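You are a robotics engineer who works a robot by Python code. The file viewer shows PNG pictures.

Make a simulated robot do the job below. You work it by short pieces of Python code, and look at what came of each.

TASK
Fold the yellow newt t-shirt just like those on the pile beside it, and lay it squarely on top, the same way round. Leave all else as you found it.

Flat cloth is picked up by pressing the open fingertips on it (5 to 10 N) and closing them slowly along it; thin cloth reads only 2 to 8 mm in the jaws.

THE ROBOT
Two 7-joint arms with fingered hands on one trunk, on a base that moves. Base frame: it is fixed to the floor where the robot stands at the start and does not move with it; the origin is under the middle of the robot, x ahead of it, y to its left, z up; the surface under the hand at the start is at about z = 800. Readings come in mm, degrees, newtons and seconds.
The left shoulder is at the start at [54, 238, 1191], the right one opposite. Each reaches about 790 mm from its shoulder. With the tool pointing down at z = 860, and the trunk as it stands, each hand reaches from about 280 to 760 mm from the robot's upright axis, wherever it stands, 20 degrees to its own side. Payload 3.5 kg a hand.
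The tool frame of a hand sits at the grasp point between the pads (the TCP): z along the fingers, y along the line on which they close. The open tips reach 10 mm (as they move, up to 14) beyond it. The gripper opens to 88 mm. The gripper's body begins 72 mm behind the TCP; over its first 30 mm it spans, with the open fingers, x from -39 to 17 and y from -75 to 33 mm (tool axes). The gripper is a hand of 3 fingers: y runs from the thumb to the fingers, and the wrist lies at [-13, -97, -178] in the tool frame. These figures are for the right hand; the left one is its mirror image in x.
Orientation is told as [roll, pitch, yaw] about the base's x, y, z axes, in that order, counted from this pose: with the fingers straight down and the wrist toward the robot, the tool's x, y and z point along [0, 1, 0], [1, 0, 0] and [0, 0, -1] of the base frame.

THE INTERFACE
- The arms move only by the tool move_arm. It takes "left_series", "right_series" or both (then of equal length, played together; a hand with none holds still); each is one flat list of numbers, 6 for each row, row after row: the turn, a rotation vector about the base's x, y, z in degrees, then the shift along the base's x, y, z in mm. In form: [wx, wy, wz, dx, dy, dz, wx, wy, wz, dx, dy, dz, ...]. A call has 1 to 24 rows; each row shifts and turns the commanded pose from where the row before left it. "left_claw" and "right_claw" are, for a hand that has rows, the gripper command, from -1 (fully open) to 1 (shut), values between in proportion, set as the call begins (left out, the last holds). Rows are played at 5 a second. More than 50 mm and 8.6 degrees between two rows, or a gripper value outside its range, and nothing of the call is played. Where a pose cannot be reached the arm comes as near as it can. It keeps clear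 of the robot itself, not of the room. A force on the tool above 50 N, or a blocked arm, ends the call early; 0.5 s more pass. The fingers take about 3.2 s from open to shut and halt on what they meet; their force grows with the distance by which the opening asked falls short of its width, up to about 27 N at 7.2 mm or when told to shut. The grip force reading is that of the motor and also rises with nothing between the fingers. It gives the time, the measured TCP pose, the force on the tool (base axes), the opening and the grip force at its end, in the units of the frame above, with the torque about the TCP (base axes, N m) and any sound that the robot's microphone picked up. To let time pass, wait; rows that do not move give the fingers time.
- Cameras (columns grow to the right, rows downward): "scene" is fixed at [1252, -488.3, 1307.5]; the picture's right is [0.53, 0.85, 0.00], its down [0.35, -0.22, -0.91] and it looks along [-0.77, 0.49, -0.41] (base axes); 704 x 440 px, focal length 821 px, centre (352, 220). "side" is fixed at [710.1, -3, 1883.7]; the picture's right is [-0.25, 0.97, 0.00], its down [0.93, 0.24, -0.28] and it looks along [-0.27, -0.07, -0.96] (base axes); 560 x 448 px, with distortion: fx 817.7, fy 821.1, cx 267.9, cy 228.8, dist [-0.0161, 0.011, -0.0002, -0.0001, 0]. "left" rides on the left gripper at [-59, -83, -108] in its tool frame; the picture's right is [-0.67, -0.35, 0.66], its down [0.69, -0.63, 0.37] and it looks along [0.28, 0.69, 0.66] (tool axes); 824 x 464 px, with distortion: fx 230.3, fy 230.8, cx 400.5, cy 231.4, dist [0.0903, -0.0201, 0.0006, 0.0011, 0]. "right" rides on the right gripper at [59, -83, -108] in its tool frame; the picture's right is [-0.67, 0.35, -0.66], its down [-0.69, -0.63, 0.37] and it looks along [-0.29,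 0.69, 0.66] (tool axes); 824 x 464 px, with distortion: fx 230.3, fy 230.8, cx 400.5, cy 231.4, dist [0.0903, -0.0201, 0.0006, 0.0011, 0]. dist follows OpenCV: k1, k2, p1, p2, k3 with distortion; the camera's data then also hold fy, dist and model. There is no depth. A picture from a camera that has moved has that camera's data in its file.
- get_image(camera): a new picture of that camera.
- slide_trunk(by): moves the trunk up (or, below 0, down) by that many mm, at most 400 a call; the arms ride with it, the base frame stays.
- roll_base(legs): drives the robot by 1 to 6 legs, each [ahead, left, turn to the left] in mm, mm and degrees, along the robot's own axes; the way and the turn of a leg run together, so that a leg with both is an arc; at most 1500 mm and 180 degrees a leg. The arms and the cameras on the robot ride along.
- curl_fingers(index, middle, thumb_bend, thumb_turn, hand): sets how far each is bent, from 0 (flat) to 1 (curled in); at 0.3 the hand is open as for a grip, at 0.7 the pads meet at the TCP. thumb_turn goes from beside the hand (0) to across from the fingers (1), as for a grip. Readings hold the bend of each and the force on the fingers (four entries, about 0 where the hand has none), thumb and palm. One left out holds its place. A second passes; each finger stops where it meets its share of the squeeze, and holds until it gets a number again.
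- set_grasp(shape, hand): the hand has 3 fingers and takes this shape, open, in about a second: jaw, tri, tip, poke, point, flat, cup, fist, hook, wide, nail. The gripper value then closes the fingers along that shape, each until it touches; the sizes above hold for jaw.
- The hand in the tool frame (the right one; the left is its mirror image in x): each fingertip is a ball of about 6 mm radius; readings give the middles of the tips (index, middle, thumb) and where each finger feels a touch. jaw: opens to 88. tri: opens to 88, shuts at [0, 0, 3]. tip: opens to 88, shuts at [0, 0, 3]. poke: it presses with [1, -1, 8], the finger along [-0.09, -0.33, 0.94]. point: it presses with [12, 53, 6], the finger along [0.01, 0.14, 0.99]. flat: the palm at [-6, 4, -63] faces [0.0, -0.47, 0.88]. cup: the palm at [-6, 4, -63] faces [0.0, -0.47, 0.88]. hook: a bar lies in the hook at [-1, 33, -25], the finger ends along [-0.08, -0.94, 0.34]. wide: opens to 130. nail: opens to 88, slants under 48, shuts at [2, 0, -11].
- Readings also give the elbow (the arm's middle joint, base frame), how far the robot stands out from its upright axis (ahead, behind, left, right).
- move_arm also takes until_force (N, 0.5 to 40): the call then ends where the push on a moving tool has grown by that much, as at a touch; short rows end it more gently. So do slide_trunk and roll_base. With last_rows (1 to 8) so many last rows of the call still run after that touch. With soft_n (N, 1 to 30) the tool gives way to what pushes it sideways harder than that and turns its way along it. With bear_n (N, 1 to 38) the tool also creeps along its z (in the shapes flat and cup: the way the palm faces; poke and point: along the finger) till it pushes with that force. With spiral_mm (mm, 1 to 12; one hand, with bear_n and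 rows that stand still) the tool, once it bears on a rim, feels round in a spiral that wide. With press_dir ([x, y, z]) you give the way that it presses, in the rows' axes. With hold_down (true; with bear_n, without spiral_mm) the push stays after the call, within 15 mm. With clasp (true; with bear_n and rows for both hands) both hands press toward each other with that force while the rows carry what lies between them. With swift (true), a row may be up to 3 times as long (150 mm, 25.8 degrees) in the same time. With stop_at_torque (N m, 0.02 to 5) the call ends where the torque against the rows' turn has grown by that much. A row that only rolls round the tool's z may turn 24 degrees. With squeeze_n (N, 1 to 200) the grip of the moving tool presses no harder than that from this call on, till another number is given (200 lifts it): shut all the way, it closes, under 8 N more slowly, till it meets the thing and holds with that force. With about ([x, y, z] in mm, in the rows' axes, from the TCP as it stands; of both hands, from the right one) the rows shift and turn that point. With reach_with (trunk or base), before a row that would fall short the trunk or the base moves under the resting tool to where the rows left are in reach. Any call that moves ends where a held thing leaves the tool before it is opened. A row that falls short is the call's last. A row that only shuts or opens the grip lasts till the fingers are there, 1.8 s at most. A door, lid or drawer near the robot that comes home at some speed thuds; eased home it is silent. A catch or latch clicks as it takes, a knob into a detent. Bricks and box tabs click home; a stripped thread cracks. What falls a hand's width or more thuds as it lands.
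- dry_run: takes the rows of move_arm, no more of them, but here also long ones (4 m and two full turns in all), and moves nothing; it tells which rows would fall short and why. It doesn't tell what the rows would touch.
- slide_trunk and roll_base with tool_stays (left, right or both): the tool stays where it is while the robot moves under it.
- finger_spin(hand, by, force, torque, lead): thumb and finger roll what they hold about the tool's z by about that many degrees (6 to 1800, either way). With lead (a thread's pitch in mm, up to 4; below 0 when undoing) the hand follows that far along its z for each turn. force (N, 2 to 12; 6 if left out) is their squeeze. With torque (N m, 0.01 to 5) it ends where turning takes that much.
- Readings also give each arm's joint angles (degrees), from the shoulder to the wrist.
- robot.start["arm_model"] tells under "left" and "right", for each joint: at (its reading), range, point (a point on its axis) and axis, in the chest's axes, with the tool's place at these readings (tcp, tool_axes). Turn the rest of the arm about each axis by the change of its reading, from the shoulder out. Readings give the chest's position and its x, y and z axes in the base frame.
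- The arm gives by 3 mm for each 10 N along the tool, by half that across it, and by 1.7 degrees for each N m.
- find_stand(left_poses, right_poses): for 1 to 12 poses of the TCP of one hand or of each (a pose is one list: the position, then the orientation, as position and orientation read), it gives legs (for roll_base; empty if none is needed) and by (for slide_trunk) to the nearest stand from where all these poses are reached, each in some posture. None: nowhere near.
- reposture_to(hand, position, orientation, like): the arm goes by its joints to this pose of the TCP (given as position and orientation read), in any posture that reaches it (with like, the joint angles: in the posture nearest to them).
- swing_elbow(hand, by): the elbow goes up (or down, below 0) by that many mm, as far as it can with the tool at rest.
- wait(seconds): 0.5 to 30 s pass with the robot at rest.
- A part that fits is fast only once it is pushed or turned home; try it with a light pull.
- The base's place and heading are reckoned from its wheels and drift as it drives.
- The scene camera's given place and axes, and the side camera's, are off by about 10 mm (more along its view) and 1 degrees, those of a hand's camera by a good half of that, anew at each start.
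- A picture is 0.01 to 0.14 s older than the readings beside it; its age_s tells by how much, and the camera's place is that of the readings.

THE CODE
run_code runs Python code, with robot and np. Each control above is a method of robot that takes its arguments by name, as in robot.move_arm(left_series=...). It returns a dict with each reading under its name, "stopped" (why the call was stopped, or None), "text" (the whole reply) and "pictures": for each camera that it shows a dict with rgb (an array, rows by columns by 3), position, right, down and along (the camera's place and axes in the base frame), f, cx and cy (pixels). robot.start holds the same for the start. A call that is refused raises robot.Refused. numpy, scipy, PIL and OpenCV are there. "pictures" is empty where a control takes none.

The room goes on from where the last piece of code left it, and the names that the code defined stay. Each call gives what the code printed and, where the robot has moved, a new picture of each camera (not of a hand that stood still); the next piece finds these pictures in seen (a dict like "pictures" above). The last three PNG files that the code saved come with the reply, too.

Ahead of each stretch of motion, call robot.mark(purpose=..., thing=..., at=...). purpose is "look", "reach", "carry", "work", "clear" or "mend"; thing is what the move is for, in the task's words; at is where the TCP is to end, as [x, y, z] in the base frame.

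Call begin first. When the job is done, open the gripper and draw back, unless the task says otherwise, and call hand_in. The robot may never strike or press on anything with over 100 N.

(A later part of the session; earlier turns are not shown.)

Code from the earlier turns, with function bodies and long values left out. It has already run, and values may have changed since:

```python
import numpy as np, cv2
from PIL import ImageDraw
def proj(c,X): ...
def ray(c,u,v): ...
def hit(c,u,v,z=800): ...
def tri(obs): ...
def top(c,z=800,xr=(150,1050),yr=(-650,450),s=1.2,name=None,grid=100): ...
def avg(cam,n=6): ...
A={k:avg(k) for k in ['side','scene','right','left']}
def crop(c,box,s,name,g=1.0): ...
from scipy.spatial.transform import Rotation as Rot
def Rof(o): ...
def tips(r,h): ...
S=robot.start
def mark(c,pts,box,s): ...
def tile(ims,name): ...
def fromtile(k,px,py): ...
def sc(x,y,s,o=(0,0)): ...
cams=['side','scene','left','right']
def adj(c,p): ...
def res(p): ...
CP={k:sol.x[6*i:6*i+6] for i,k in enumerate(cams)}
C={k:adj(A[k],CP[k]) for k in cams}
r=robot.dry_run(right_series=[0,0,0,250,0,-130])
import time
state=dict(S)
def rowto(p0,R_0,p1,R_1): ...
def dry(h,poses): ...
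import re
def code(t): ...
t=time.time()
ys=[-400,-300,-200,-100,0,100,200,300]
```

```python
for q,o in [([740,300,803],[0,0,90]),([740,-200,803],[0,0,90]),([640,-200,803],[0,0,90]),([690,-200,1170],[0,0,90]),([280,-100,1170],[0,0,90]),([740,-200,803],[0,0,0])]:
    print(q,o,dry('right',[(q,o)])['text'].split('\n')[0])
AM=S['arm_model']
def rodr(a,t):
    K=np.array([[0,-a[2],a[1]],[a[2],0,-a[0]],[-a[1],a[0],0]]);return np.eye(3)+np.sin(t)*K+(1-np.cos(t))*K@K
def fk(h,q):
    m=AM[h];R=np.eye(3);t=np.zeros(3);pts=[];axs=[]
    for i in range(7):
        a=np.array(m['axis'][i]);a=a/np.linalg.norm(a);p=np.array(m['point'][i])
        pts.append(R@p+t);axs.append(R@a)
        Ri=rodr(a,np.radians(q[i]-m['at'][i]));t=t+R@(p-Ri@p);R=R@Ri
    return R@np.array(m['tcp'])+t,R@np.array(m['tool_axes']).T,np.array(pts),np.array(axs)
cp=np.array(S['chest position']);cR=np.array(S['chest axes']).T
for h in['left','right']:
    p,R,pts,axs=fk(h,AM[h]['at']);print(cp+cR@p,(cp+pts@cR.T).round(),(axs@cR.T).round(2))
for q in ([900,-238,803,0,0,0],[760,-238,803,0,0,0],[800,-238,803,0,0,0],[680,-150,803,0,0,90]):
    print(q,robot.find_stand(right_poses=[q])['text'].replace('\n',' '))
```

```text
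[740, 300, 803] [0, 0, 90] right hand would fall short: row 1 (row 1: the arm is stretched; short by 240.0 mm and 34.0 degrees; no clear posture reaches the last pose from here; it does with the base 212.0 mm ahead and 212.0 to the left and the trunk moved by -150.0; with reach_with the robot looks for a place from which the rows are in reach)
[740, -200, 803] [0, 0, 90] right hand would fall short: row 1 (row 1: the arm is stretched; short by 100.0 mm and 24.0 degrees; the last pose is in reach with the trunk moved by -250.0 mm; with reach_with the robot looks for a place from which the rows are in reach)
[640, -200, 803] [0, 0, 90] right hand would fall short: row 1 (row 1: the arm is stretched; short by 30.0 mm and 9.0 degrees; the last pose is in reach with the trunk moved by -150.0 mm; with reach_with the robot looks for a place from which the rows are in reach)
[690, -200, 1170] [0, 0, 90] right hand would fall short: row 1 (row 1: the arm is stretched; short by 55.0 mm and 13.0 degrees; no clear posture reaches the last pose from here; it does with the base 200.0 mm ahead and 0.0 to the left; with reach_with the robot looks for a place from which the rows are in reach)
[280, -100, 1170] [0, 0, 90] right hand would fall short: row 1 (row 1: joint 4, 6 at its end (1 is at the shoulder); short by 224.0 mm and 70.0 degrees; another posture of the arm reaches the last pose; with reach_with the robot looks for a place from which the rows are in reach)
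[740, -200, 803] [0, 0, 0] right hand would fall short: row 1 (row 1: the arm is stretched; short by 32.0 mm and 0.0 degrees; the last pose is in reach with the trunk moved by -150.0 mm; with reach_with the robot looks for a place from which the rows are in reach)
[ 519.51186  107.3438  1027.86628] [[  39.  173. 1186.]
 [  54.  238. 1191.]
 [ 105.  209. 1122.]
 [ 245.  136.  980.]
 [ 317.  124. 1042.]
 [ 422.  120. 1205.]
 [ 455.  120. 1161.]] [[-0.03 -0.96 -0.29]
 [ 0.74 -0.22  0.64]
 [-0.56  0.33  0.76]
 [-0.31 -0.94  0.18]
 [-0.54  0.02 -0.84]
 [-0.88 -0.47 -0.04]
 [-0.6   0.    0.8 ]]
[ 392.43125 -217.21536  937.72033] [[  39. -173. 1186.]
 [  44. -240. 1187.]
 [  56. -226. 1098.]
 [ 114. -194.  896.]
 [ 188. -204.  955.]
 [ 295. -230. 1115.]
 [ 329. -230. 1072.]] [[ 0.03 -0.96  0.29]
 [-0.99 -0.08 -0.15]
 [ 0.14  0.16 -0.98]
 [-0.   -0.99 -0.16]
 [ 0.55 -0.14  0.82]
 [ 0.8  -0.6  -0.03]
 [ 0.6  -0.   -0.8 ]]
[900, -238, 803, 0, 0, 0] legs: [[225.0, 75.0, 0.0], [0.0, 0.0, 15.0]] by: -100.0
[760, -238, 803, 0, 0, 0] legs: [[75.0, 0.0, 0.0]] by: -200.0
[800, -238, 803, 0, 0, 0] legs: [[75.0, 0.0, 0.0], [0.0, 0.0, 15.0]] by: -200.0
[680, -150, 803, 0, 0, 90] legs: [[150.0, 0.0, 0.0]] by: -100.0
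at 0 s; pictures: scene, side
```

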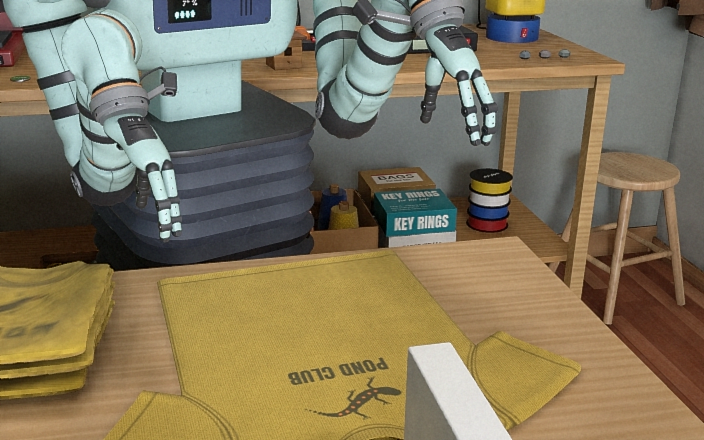

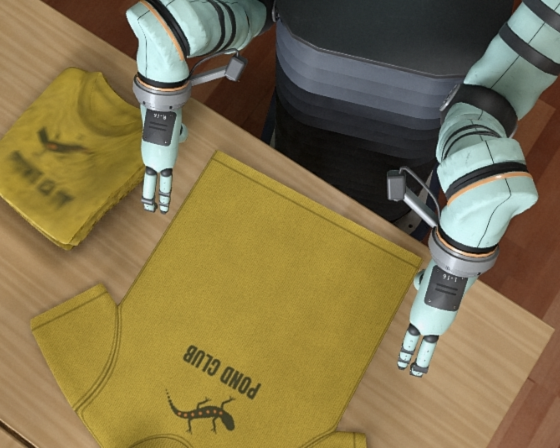

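```python
def ov(im,xr,yr,s):
    d=ImageDraw.Draw(im)
    f=lambda x,y:((yr[1]-y)*s,(xr[1]-x)*s)
    d.line([f(127,-498),f(436,319),f(925,150),f(640,-650)],fill=(255,0,0),width=2)
    for c in[(0,0),(230,700),(750,459)]:
        x,y=f(*c);d.ellipse([x-320*s,y-320*s,x+320*s,y+320*s],outline=(0,255,0),width=2)
    return im
xr=(-1200,2000);yr=(-800,2200);s=0.33
tile([ov(top(C['left'],z=0,xr=xr,yr=yr,s=s,grid=500),xr,yr,s),ov(top(C['side'],z=0,xr=xr,yr=yr,s=s,grid=500),xr,yr,s)],'c1.png')
xr=(-2000,1200)
ov(top(C['scene'],z=0,xr=xr,yr=yr,s=s,grid=500),xr,yr,s).save('c2.png')
crop(C['left'],(0,0,600,464),2.6,'c3.png',0.8)
print('stool foot',hit(C['scene'],608,323,0),hit(C['scene'],681,305,0))
```

```text
stool foot [-196.74399215 1382.20972837    0.        ] [-1.51220497e+02  1.67533911e+03  2.27373675e-13]
at 0 s; pictures: c1.png, c2.png, c3.png
```

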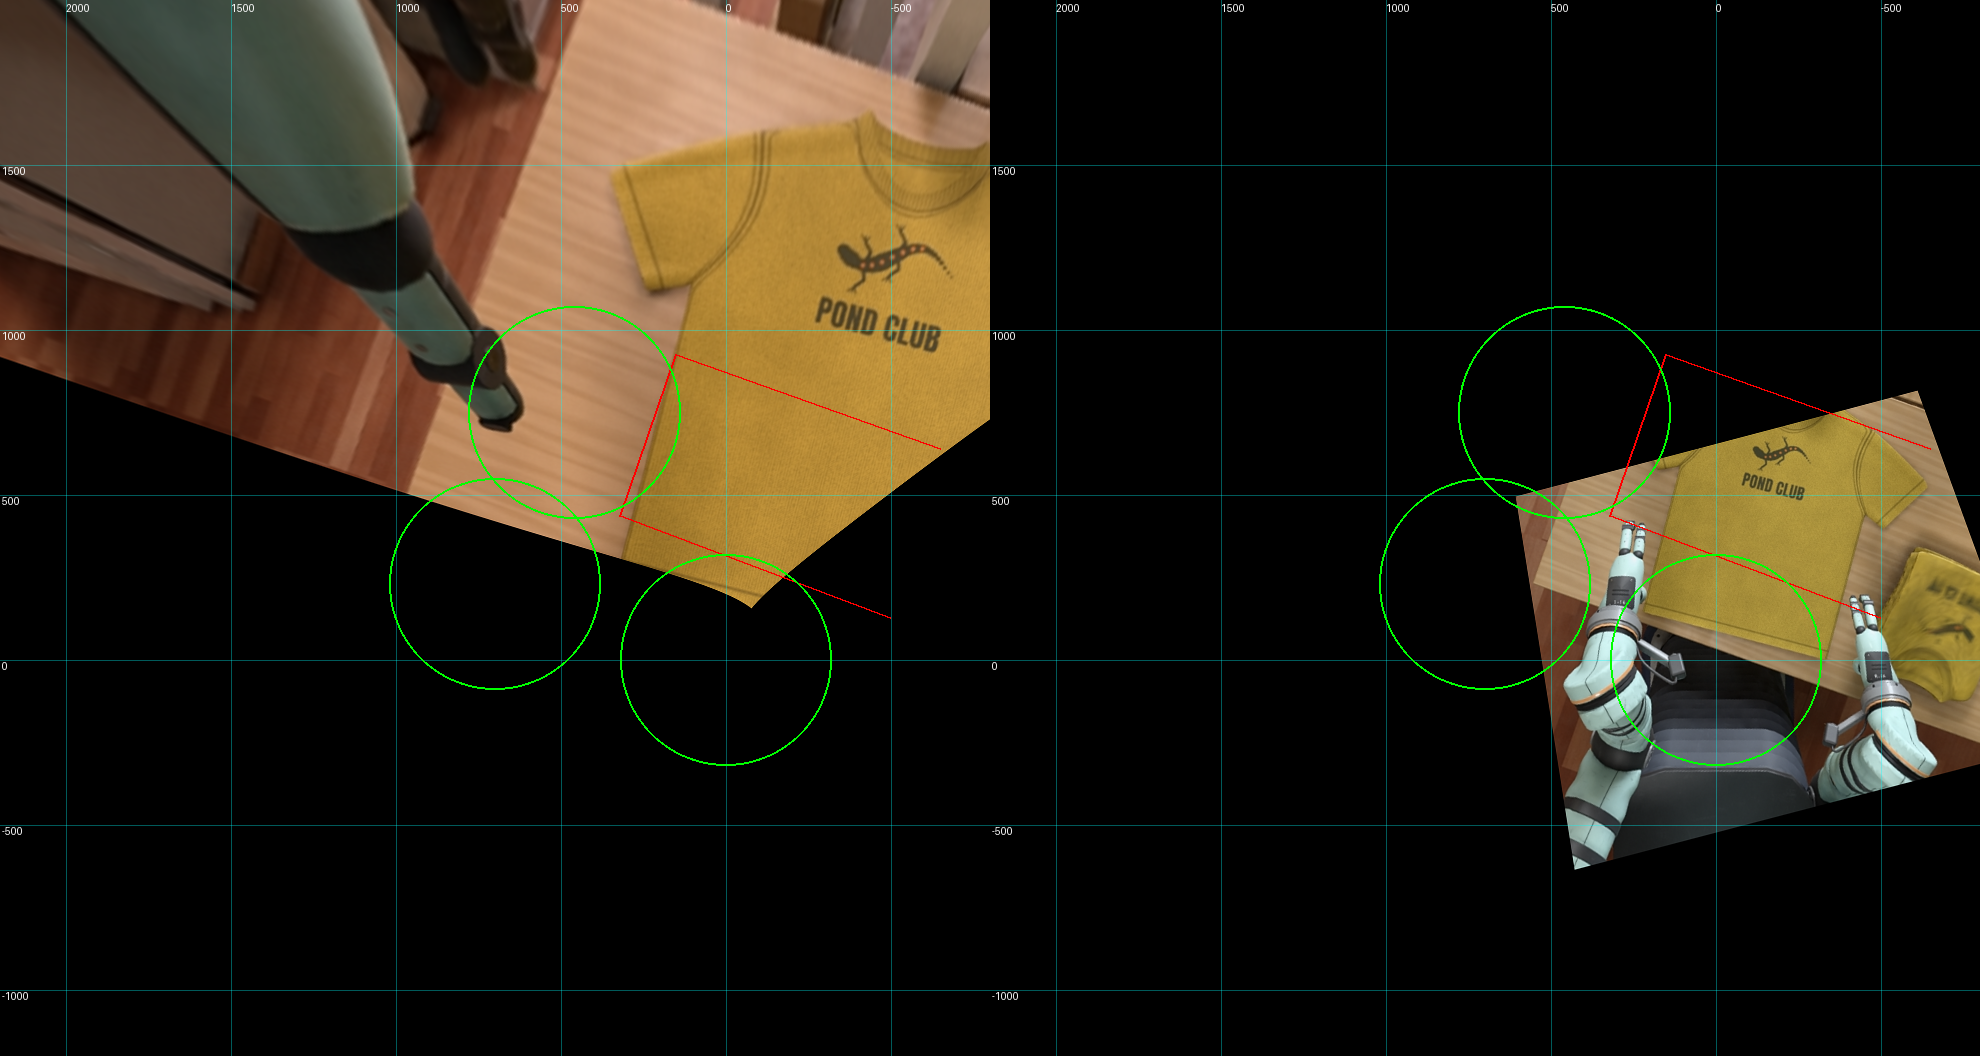

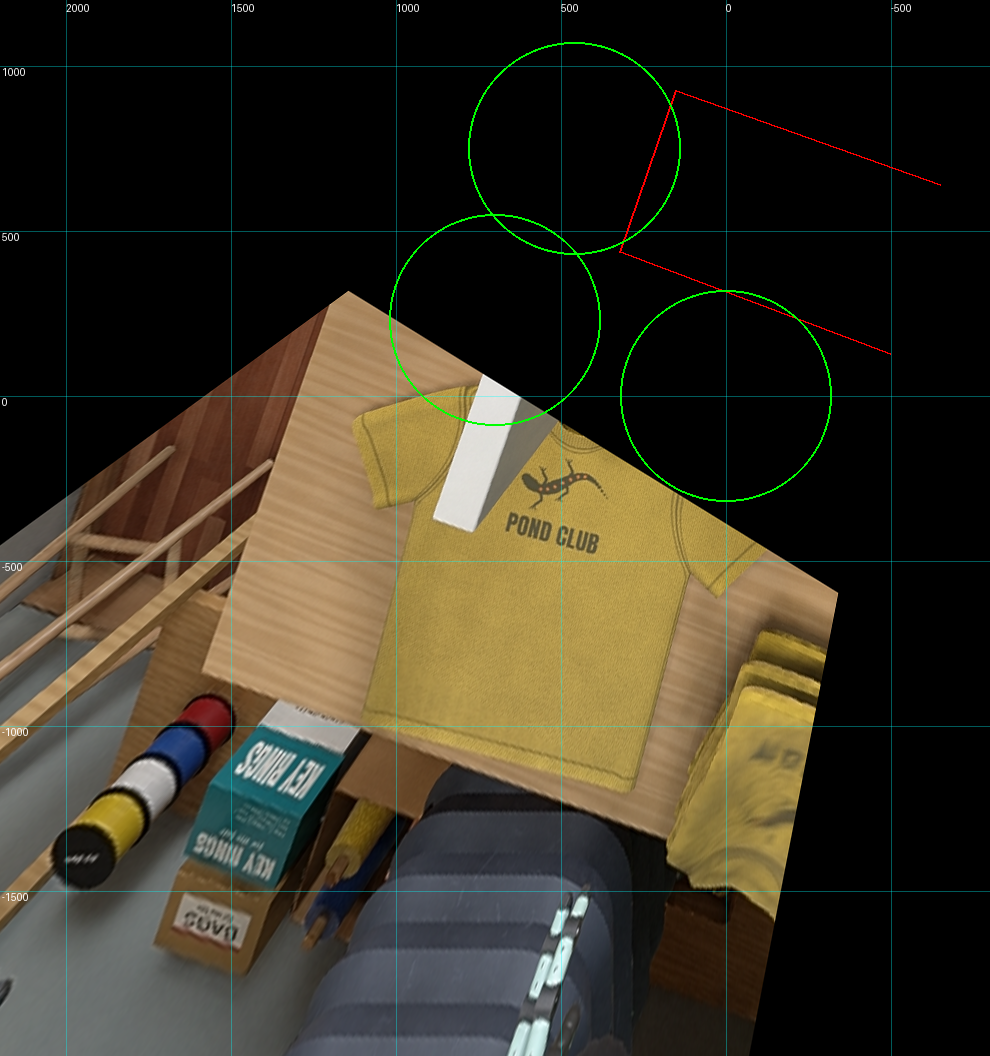

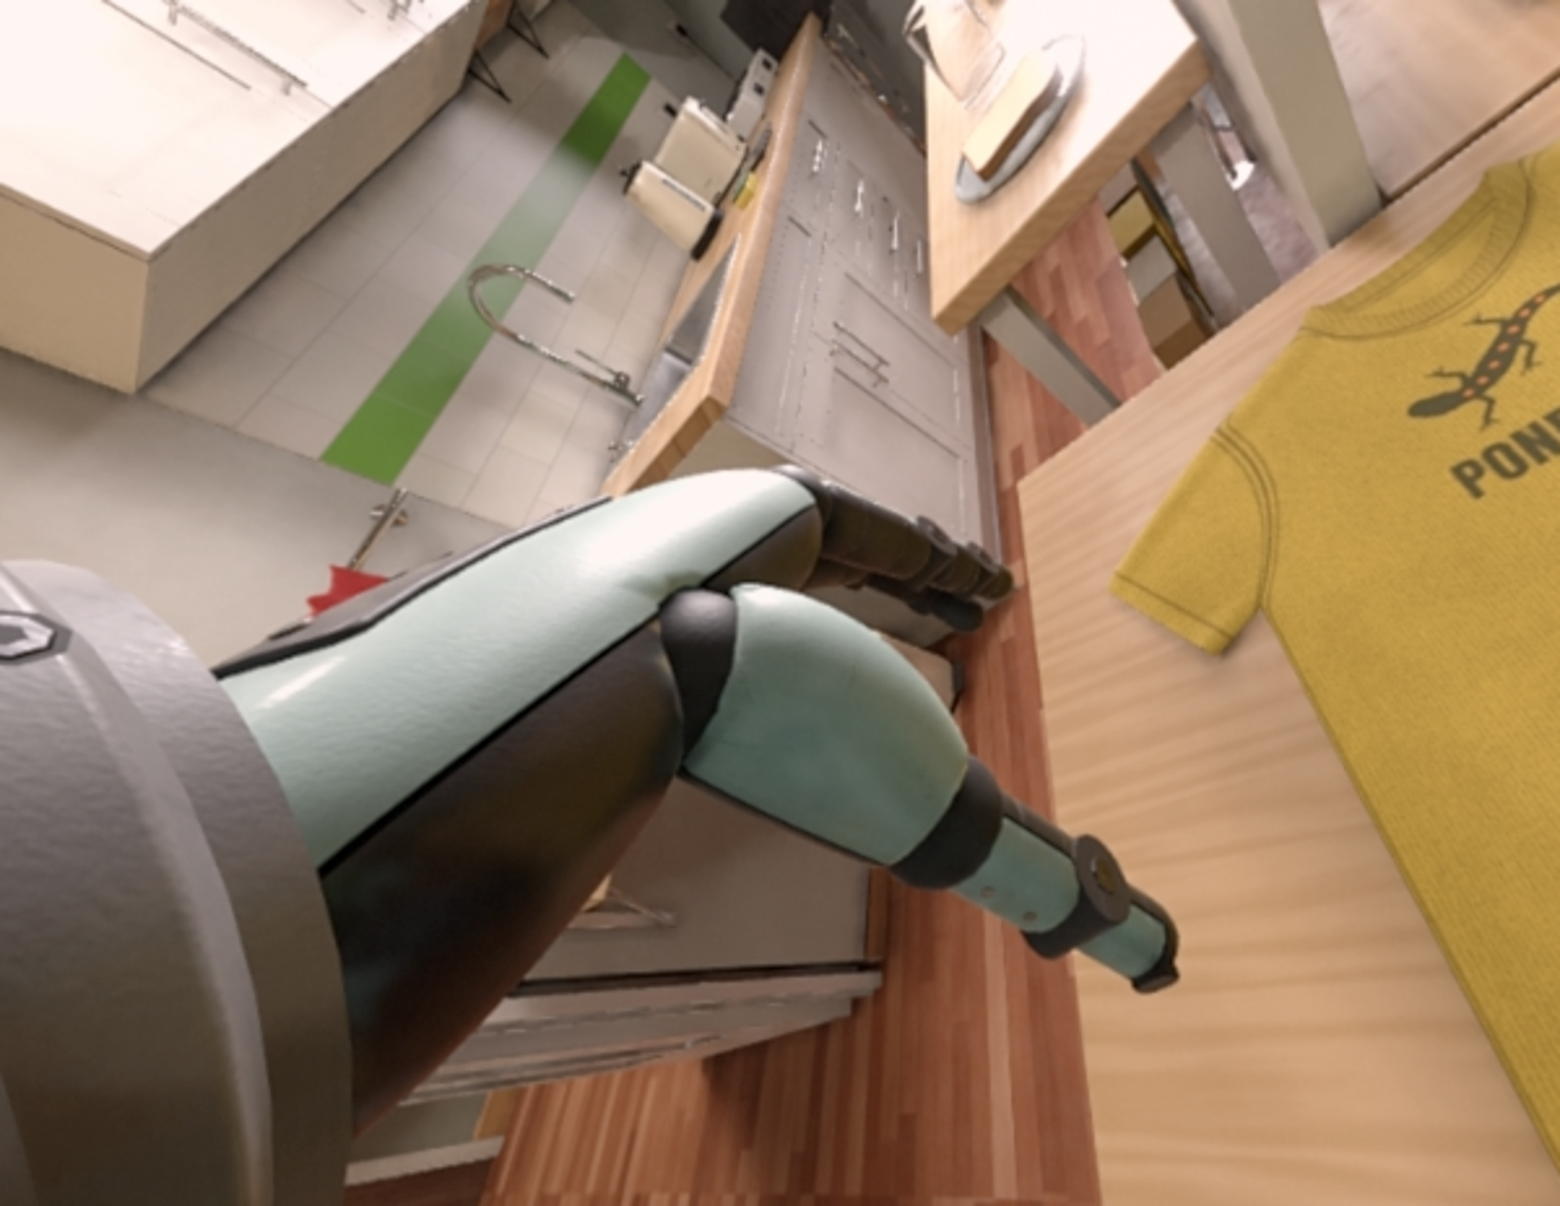

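```python
TA=np.radians(-20.3);eu=np.array([np.cos(TA),np.sin(TA),0]);ev=np.array([-np.sin(TA),np.cos(TA),0]);ez=np.array([0,0,1.])
def T(u,v,z=0): return (u+299)*eu+v*ev+z*ez
def UV(p): p=np.asarray(p,float);return np.array([p[:2]@eu[:2]-299,p[:2]@ev[:2]]+list(p[2:]))
SA=np.radians(-14.6);es=np.array([np.cos(SA),np.sin(SA),0]);et=np.array([-np.sin(SA),np.cos(SA),0])
def SH(s,t,z=0): return np.array([345.2,-33.2,0])+s*es+t*et+z*ez
def leg(a,b):
    th=np.radians(b[2]-a[2]);h=np.radians(a[2]);d=np.array(b[:2])-np.array(a[:2])
    d=np.array([[np.cos(h),np.sin(h)],[-np.sin(h),np.cos(h)]])@d
    if abs(th)>1e-6:
        V=np.array([[np.sin(th),-(1-np.cos(th))],[1-np.cos(th),np.sin(th)]])/th;d=np.linalg.solve(V,d)
    return [float(d[0]),float(d[1]),float(np.degrees(th))]
def W(u,v,h): return list(T(u,v)[:2])+[h-20.3]
KEYS=['position','orientation','contact_force','finger_gap','grasp_force','finger forces','elbow']
def upd(r,show=True):
    global state
    state.update({k:v for k,v in r.items() if k not in('pictures',)})
    if show:
        print('t',r.get('time_s'),'stopped',r['stopped'],'base',r.get('robot x, y, heading'))
        for h in['left','right']: print(h,*[r.get(h+'_'+k) for k in KEYS])
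    return r
print('kitchen table corner',hit(C['left'],*sc(935,318,2.6),750),hit(C['left'],*sc(935,318,2.6),900))
W1,W2,W3=W(-315,400,0),W(50,765,-90),W(245,740,-87)
l1=leg(state['robot x, y, heading'],W1);print(W1,l1,leg(W1,W2),leg(W2,W3))
robot.mark(purpose='reach',thing='yellow newt t-shirt',at=[float(x) for x in SH(14,92,810)])
r=upd(robot.roll_base(legs=[l1]));print(r['text'])
```

```text
kitchen table corner [1488.82410502  129.2277307   750.        ] [1076.53131898   96.59954413  900.        ]
[np.float64(123.76803767551199), np.float64(380.7065442699311), -20.3] [56.317501747225116, 399.99550308135963, -20.3] [-4.6806996833635176e-14, 573.3406592801373, -90.0] [30.099376224468724, 194.30094919710575, 3.0000000000000004]
t 4.4 stopped None base [122.2, 375.7, -19.2]
left [649.3, 303.4, 1025.0] [-0.2, 0.0, -19.3] [-0.6, -1.0, 0.8] 87.8 0.1 [0.0, 0.0, 0.0, 0.0, 0.0, 0.0] [414.0, 445.0, 976.0]
right [421.0, 39.5, 935.6] [0.0, 0.1, -19.5] [-1.8, 0.4, 1.9] 87.8 0.2 [0.1, 0.0, 0.0, 0.0, 0.0, 0.0] [160.0, 144.0, 894.0]
time_s: 4.4
left_position: [649.3, 303.4, 1025.0]
left_orientation: [-0.2, 0.0, -19.3]
left_contact_force: [-0.6, -1.0, 0.8]
left_wrist_torque: [0.19, -0.04, 0.22]
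left_finger_gap: 87.8
left_grasp_force: 0.1
left_shape: jaw
left_bend: [0.3, 0.3, 0.3, 0.97]
left_finger forces: [0.0, 0.0, 0.0, 0.0, 0.0, 0.0]
left_fingertips: [[-5.0, 49.3, 2.1], [8.2, 49.9, 3.5], [-0.2, -50.2, 1.6]]
left_joint angles: [47.2, -8.3, 0.4, 109.3, 44.7, -146.1, 66.4]
left_elbow: [414.0, 445.0, 976.0]
right_position: [421.0, 39.5, 935.6]
right_orientation: [0.0, 0.1, -19.5]
right_contact_force: [-1.8, 0.4, 1.9]
right_wrist_torque: [-0.06, -0.02, -0.07]
right_finger_gap: 87.8
right_grasp_force: 0.2
right_shape: jaw
right_bend: [0.3, 0.3, 0.3, 0.97]
right_finger forces: [0.1, 0.0, 0.0, 0.0, 0.0, 0.0]
right_fingertips: [[5.5, 49.8, 2.4], [-8.6, 49.4, 3.1], [0.3, -50.3, 1.2]]
right_joint angles: [14.6, -6.2, 4.8, 138.7, 48.5, -140.7, 48.8]
right_elbow: [160.0, 144.0, 894.0]
trunk travel left (down, up): [-265.0, 190.0]
robot x, y, heading: [122.2, 375.7, -19.2]
stands out: [590.0, 260.0, 310.0, 300.0]
chest position: [123.1, 375.3, 1189.1]
chest axes: [[0.9384, -0.3313, -0.0988], [0.3328, 0.943, -0.0007], [0.0934, -0.0323, 0.9951]]
at 4 s; pictures: scene, right, left, side
```

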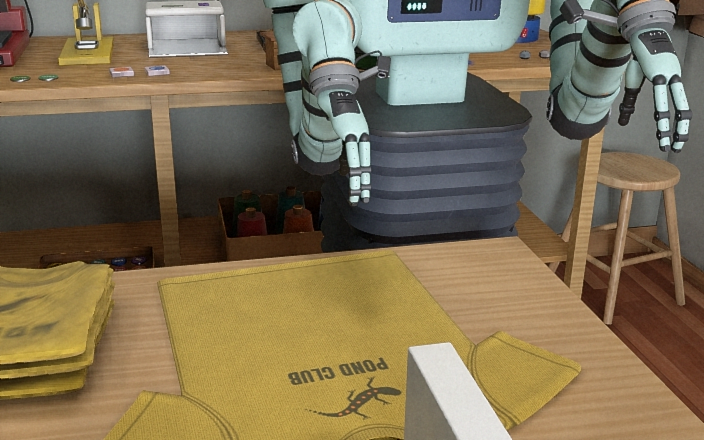

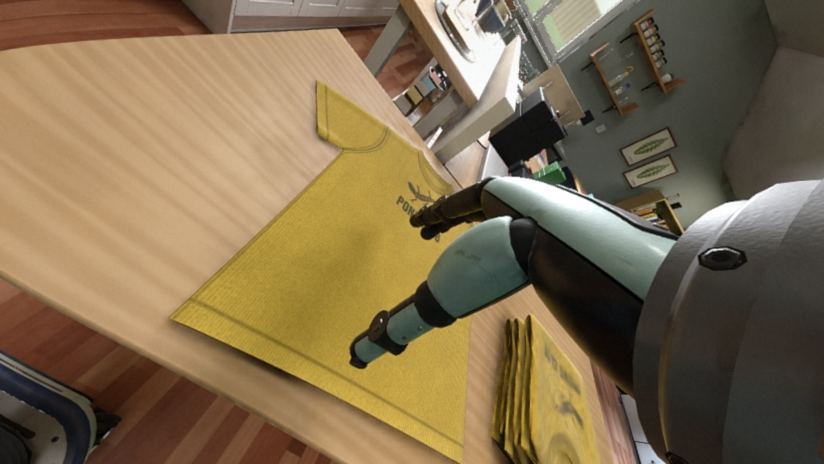

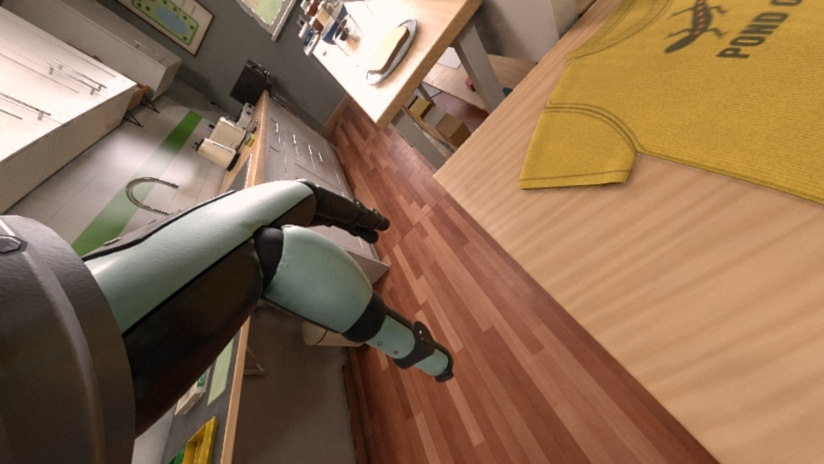

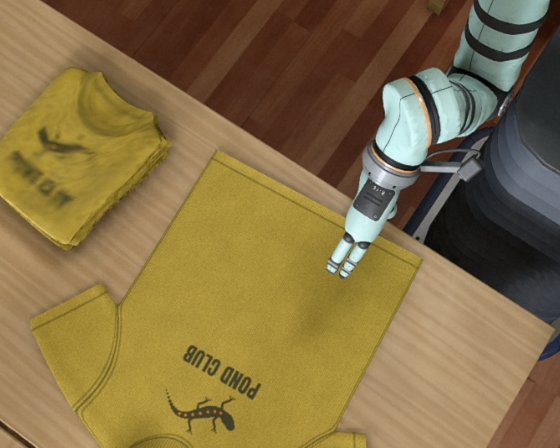

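```python
def cam(k,n=1):
    c=avg(k,n)
    if k in('side','scene'): return adj(c,CP[k])
    # hand camera: carry the fitted mount correction along with the tool
    c0=A[k];c1=C[k];B0=np.array([c0['right'],c0['down'],c0['along']]).T;B=np.array([c['right'],c['down'],c['along']]).T;M=B@B0.T
    c=dict(c);c['position']=c['position']+M@(c1['position']-c0['position'])
    for a in['right','down','along']:c[a]=M@c1[a]
    return c
B={k:cam(k,4) for k in cams}
print('kitchen table corner',tri([(C['left'],*sc(935,318,2.6)),(B['left'],376,122)]))
xr=(-200,2000);yr=(-200,1800);s=0.4
tile([ov(top(B['left'],z=0,xr=xr,yr=yr,s=s,grid=500),xr,yr,s),top(B['side'],z=855,xr=(200,550),yr=(-550,-200),s=2.5,grid=50)],'c1.png')
crop(B['right'],(470,295,620,464),7,'c2.png',0.75)
crop(B['right'],(150,270,480,464),4.5,'c3.png',0.75)
```

```text
kitchen table corner (array([1105.55593558,   99.04971773,  888.65464047]), [0.7501649964030483, 0.7501649964031805])
at 4 s; pictures: c1.png, c2.png, c3.png
```

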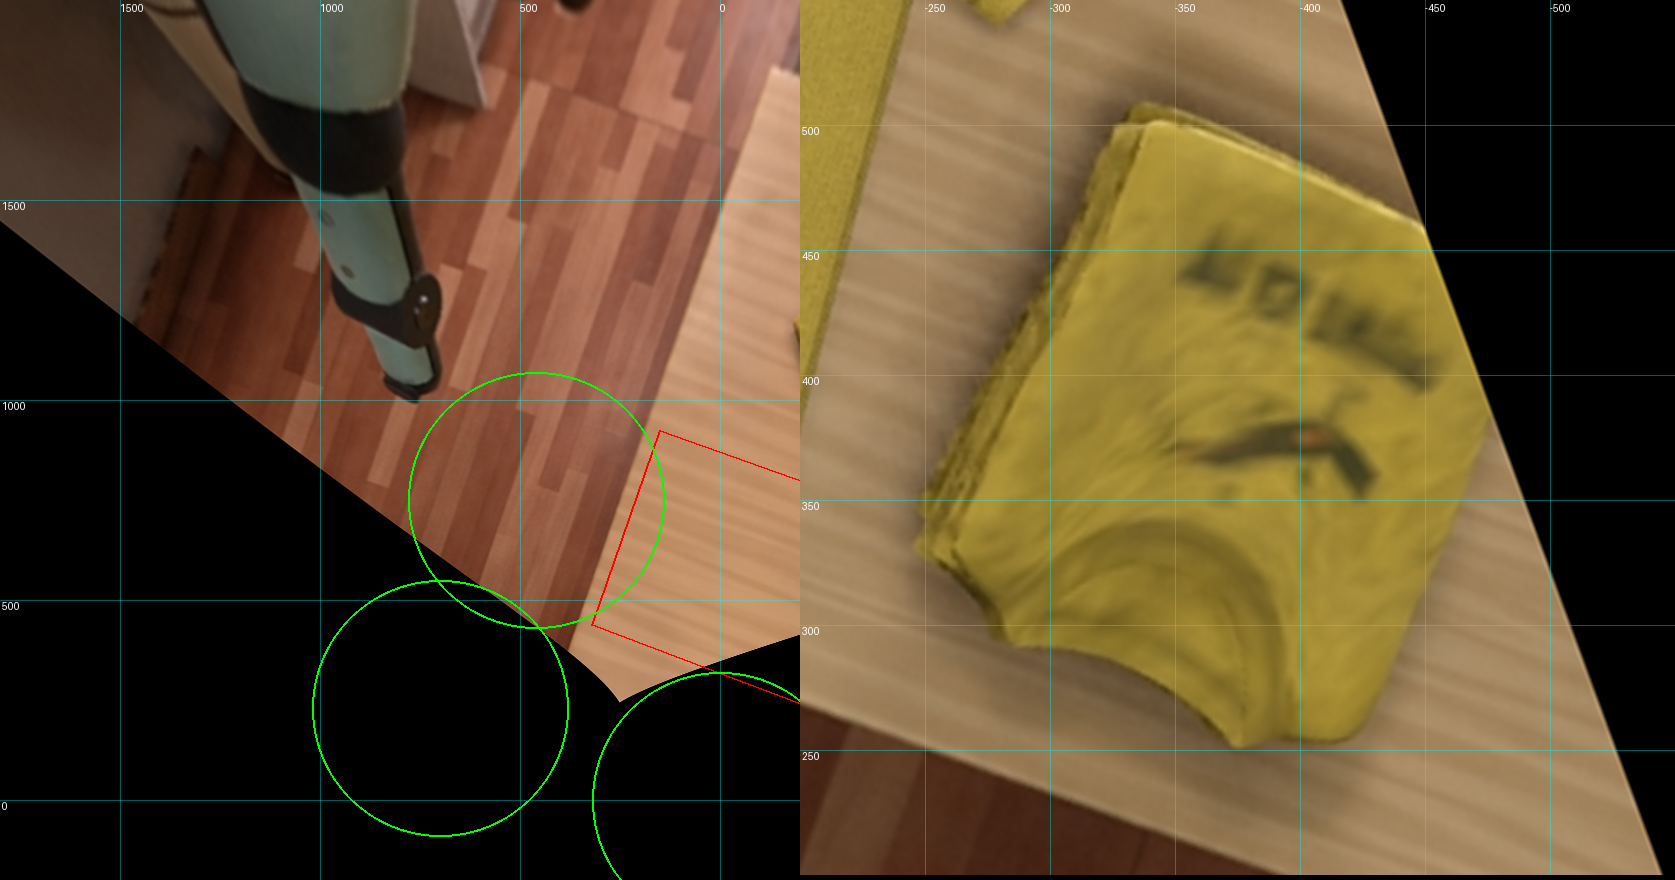

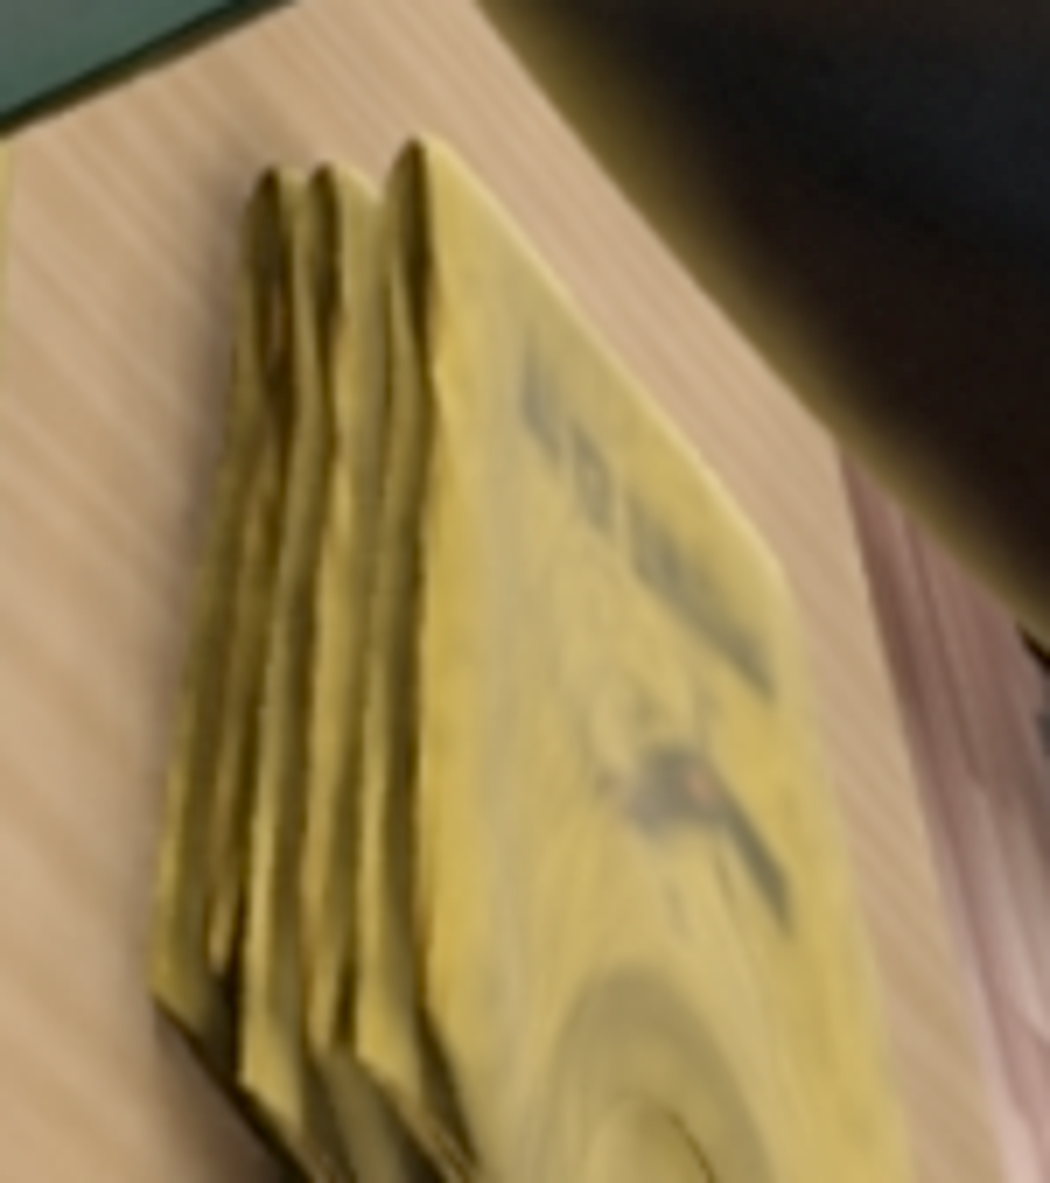

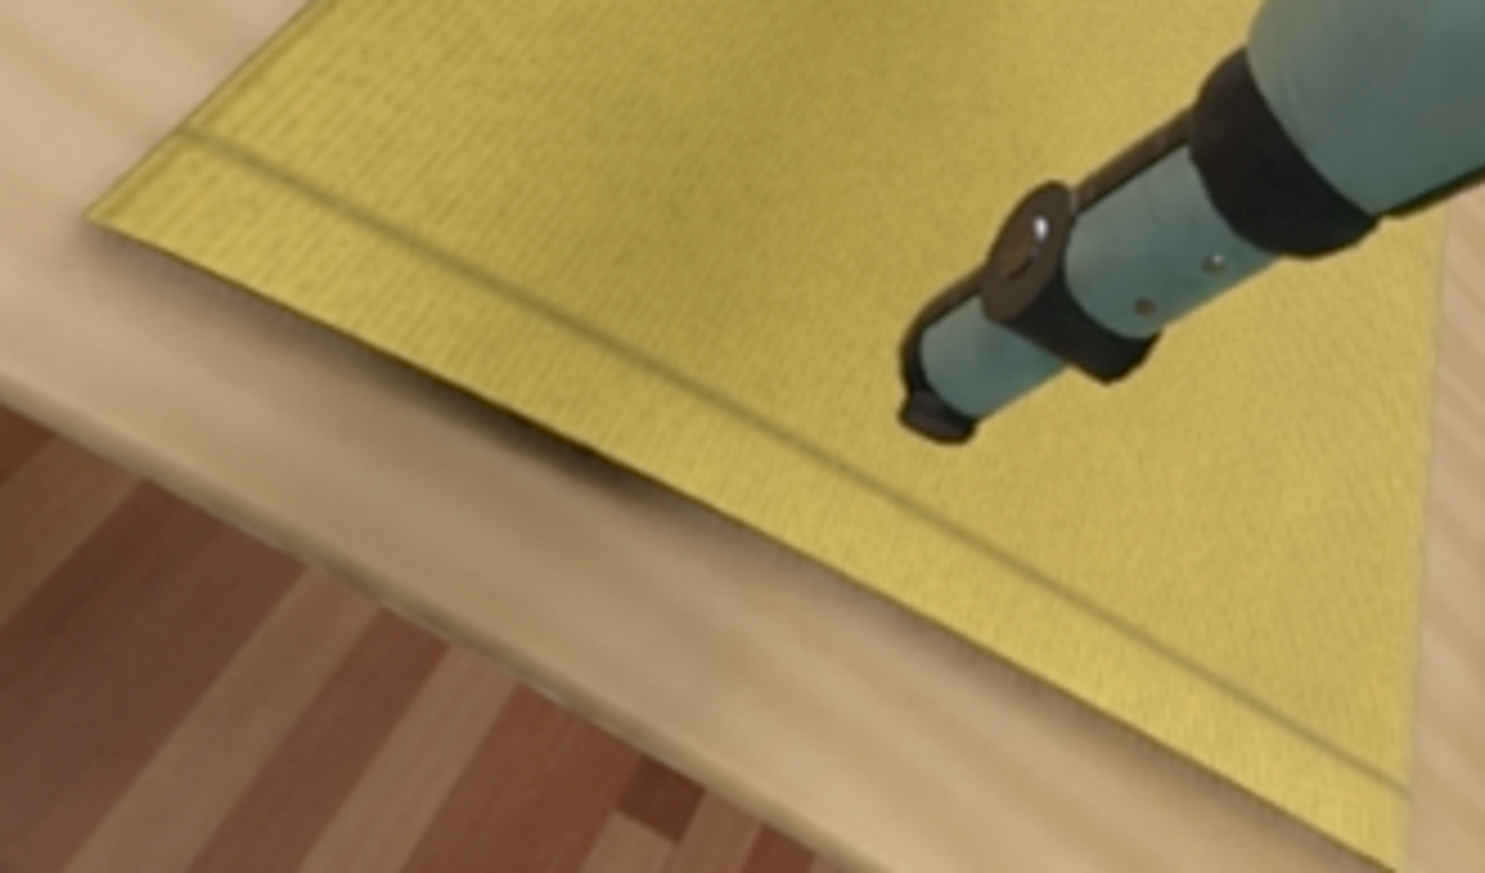

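```python
W2,W3=W(50,765,-90),W(243,738,-87.5)
l2=leg(state['robot x, y, heading'],W2);l3=leg(W2,W3);print(l2,l3,W3)
r=upd(robot.roll_base(legs=[l2,l3]))
print(r['stands out'],r['left_joint angles'],r['right_joint angles'])
B={k:cam(k,3) for k in cams}
tile([top(B[k],z=805,xr=(250,900),yr=(-400,250),s=1.0,grid=50) for k in('left','right')],'c1.png')
```

```text
[1.2201827208290117, 578.7877914514171, -91.1] [31.2063230020388, 192.38033000890783, 2.5] [np.float64(764.3743134207114), np.float64(504.1229105908758), -107.8]
t 10.4 stopped None base [778.3, 516.3, -105.3]
left [742.2, -16.9, 1025.2] [-0.1, 0.0, -105.3] [-1.3, 0.7, 1.1] 87.8 0.1 [0.1, 0.0, 0.0, 0.0, 0.0, 0.0] [868.0, 227.0, 976.0]
right [463.1, 192.4, 935.5] [0.0, 0.1, -105.5] [1.2, 4.3, -0.2] 87.8 0.0 [0.0, 0.0, 0.0, 0.1, 0.0, 0.0] [550.0, 460.0, 894.0]
[590.0, 250.0, 310.0, 300.0] [47.2, -8.3, 0.5, 109.3, 44.7, -146.1, 66.4] [14.5, -6.2, 4.8, 138.7, 48.5, -140.7, 48.8]
at 10 s; pictures: scene, right, left, side, c1.png
```

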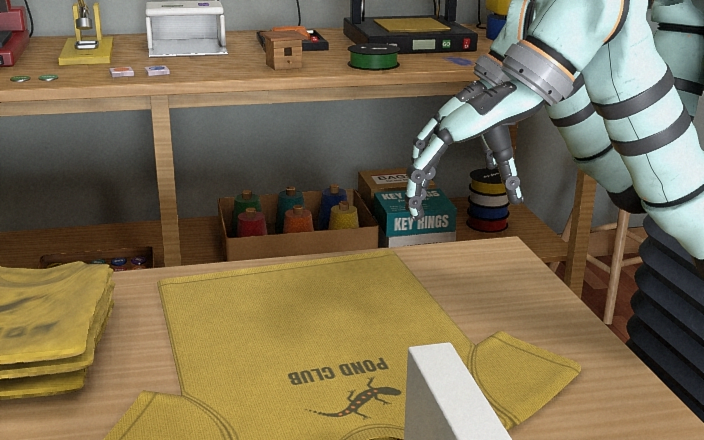

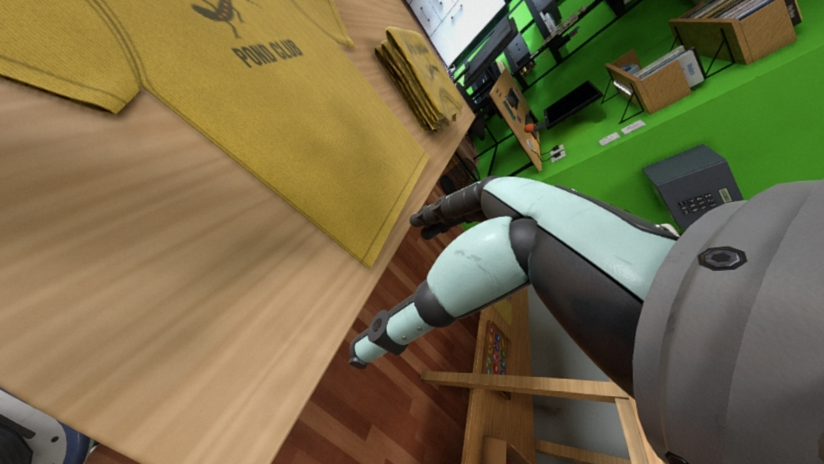

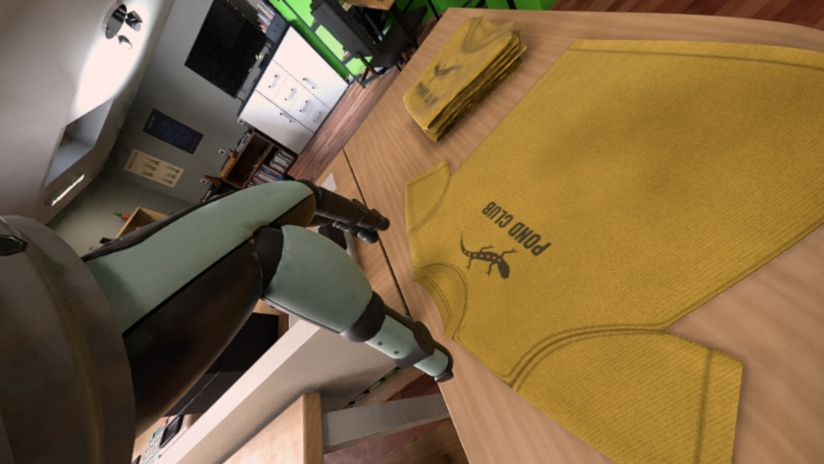

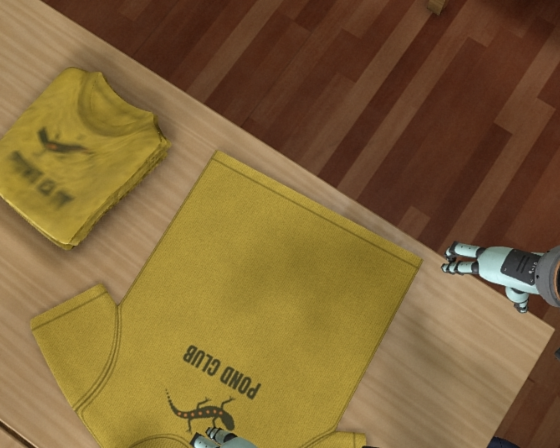

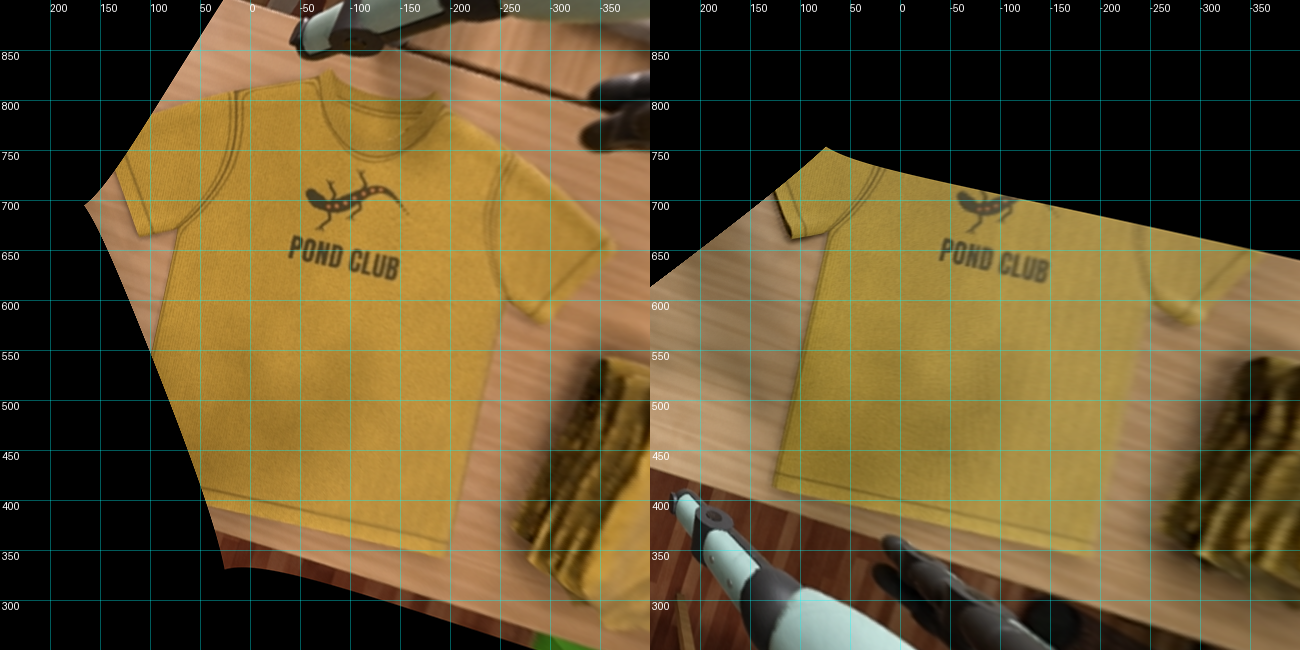

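```python
ims=[top(B[k],z=805,xr=(590,790),yr=(-200,100),s=2.5,grid=50) for k in('left','right')]
tile(ims,'c1.png')
tile([top(B['left'],z=805,xr=(300,450),yr=(-250,-100),s=3,grid=50),top(B['right'],z=805,xr=(300,450),yr=(-250,150),s=3,grid=50)],'c2.png')
tl,tr=tips(state,'left'),tips(state,'right')
tile([mark(B['side'],tr,(430,230,540,320),7),mark(B['scene'],np.r_[tl,tr],(395,130,535,235),6)],'c3.png')
```

```text
at 10 s; pictures: c1.png, c2.png, c3.png
```

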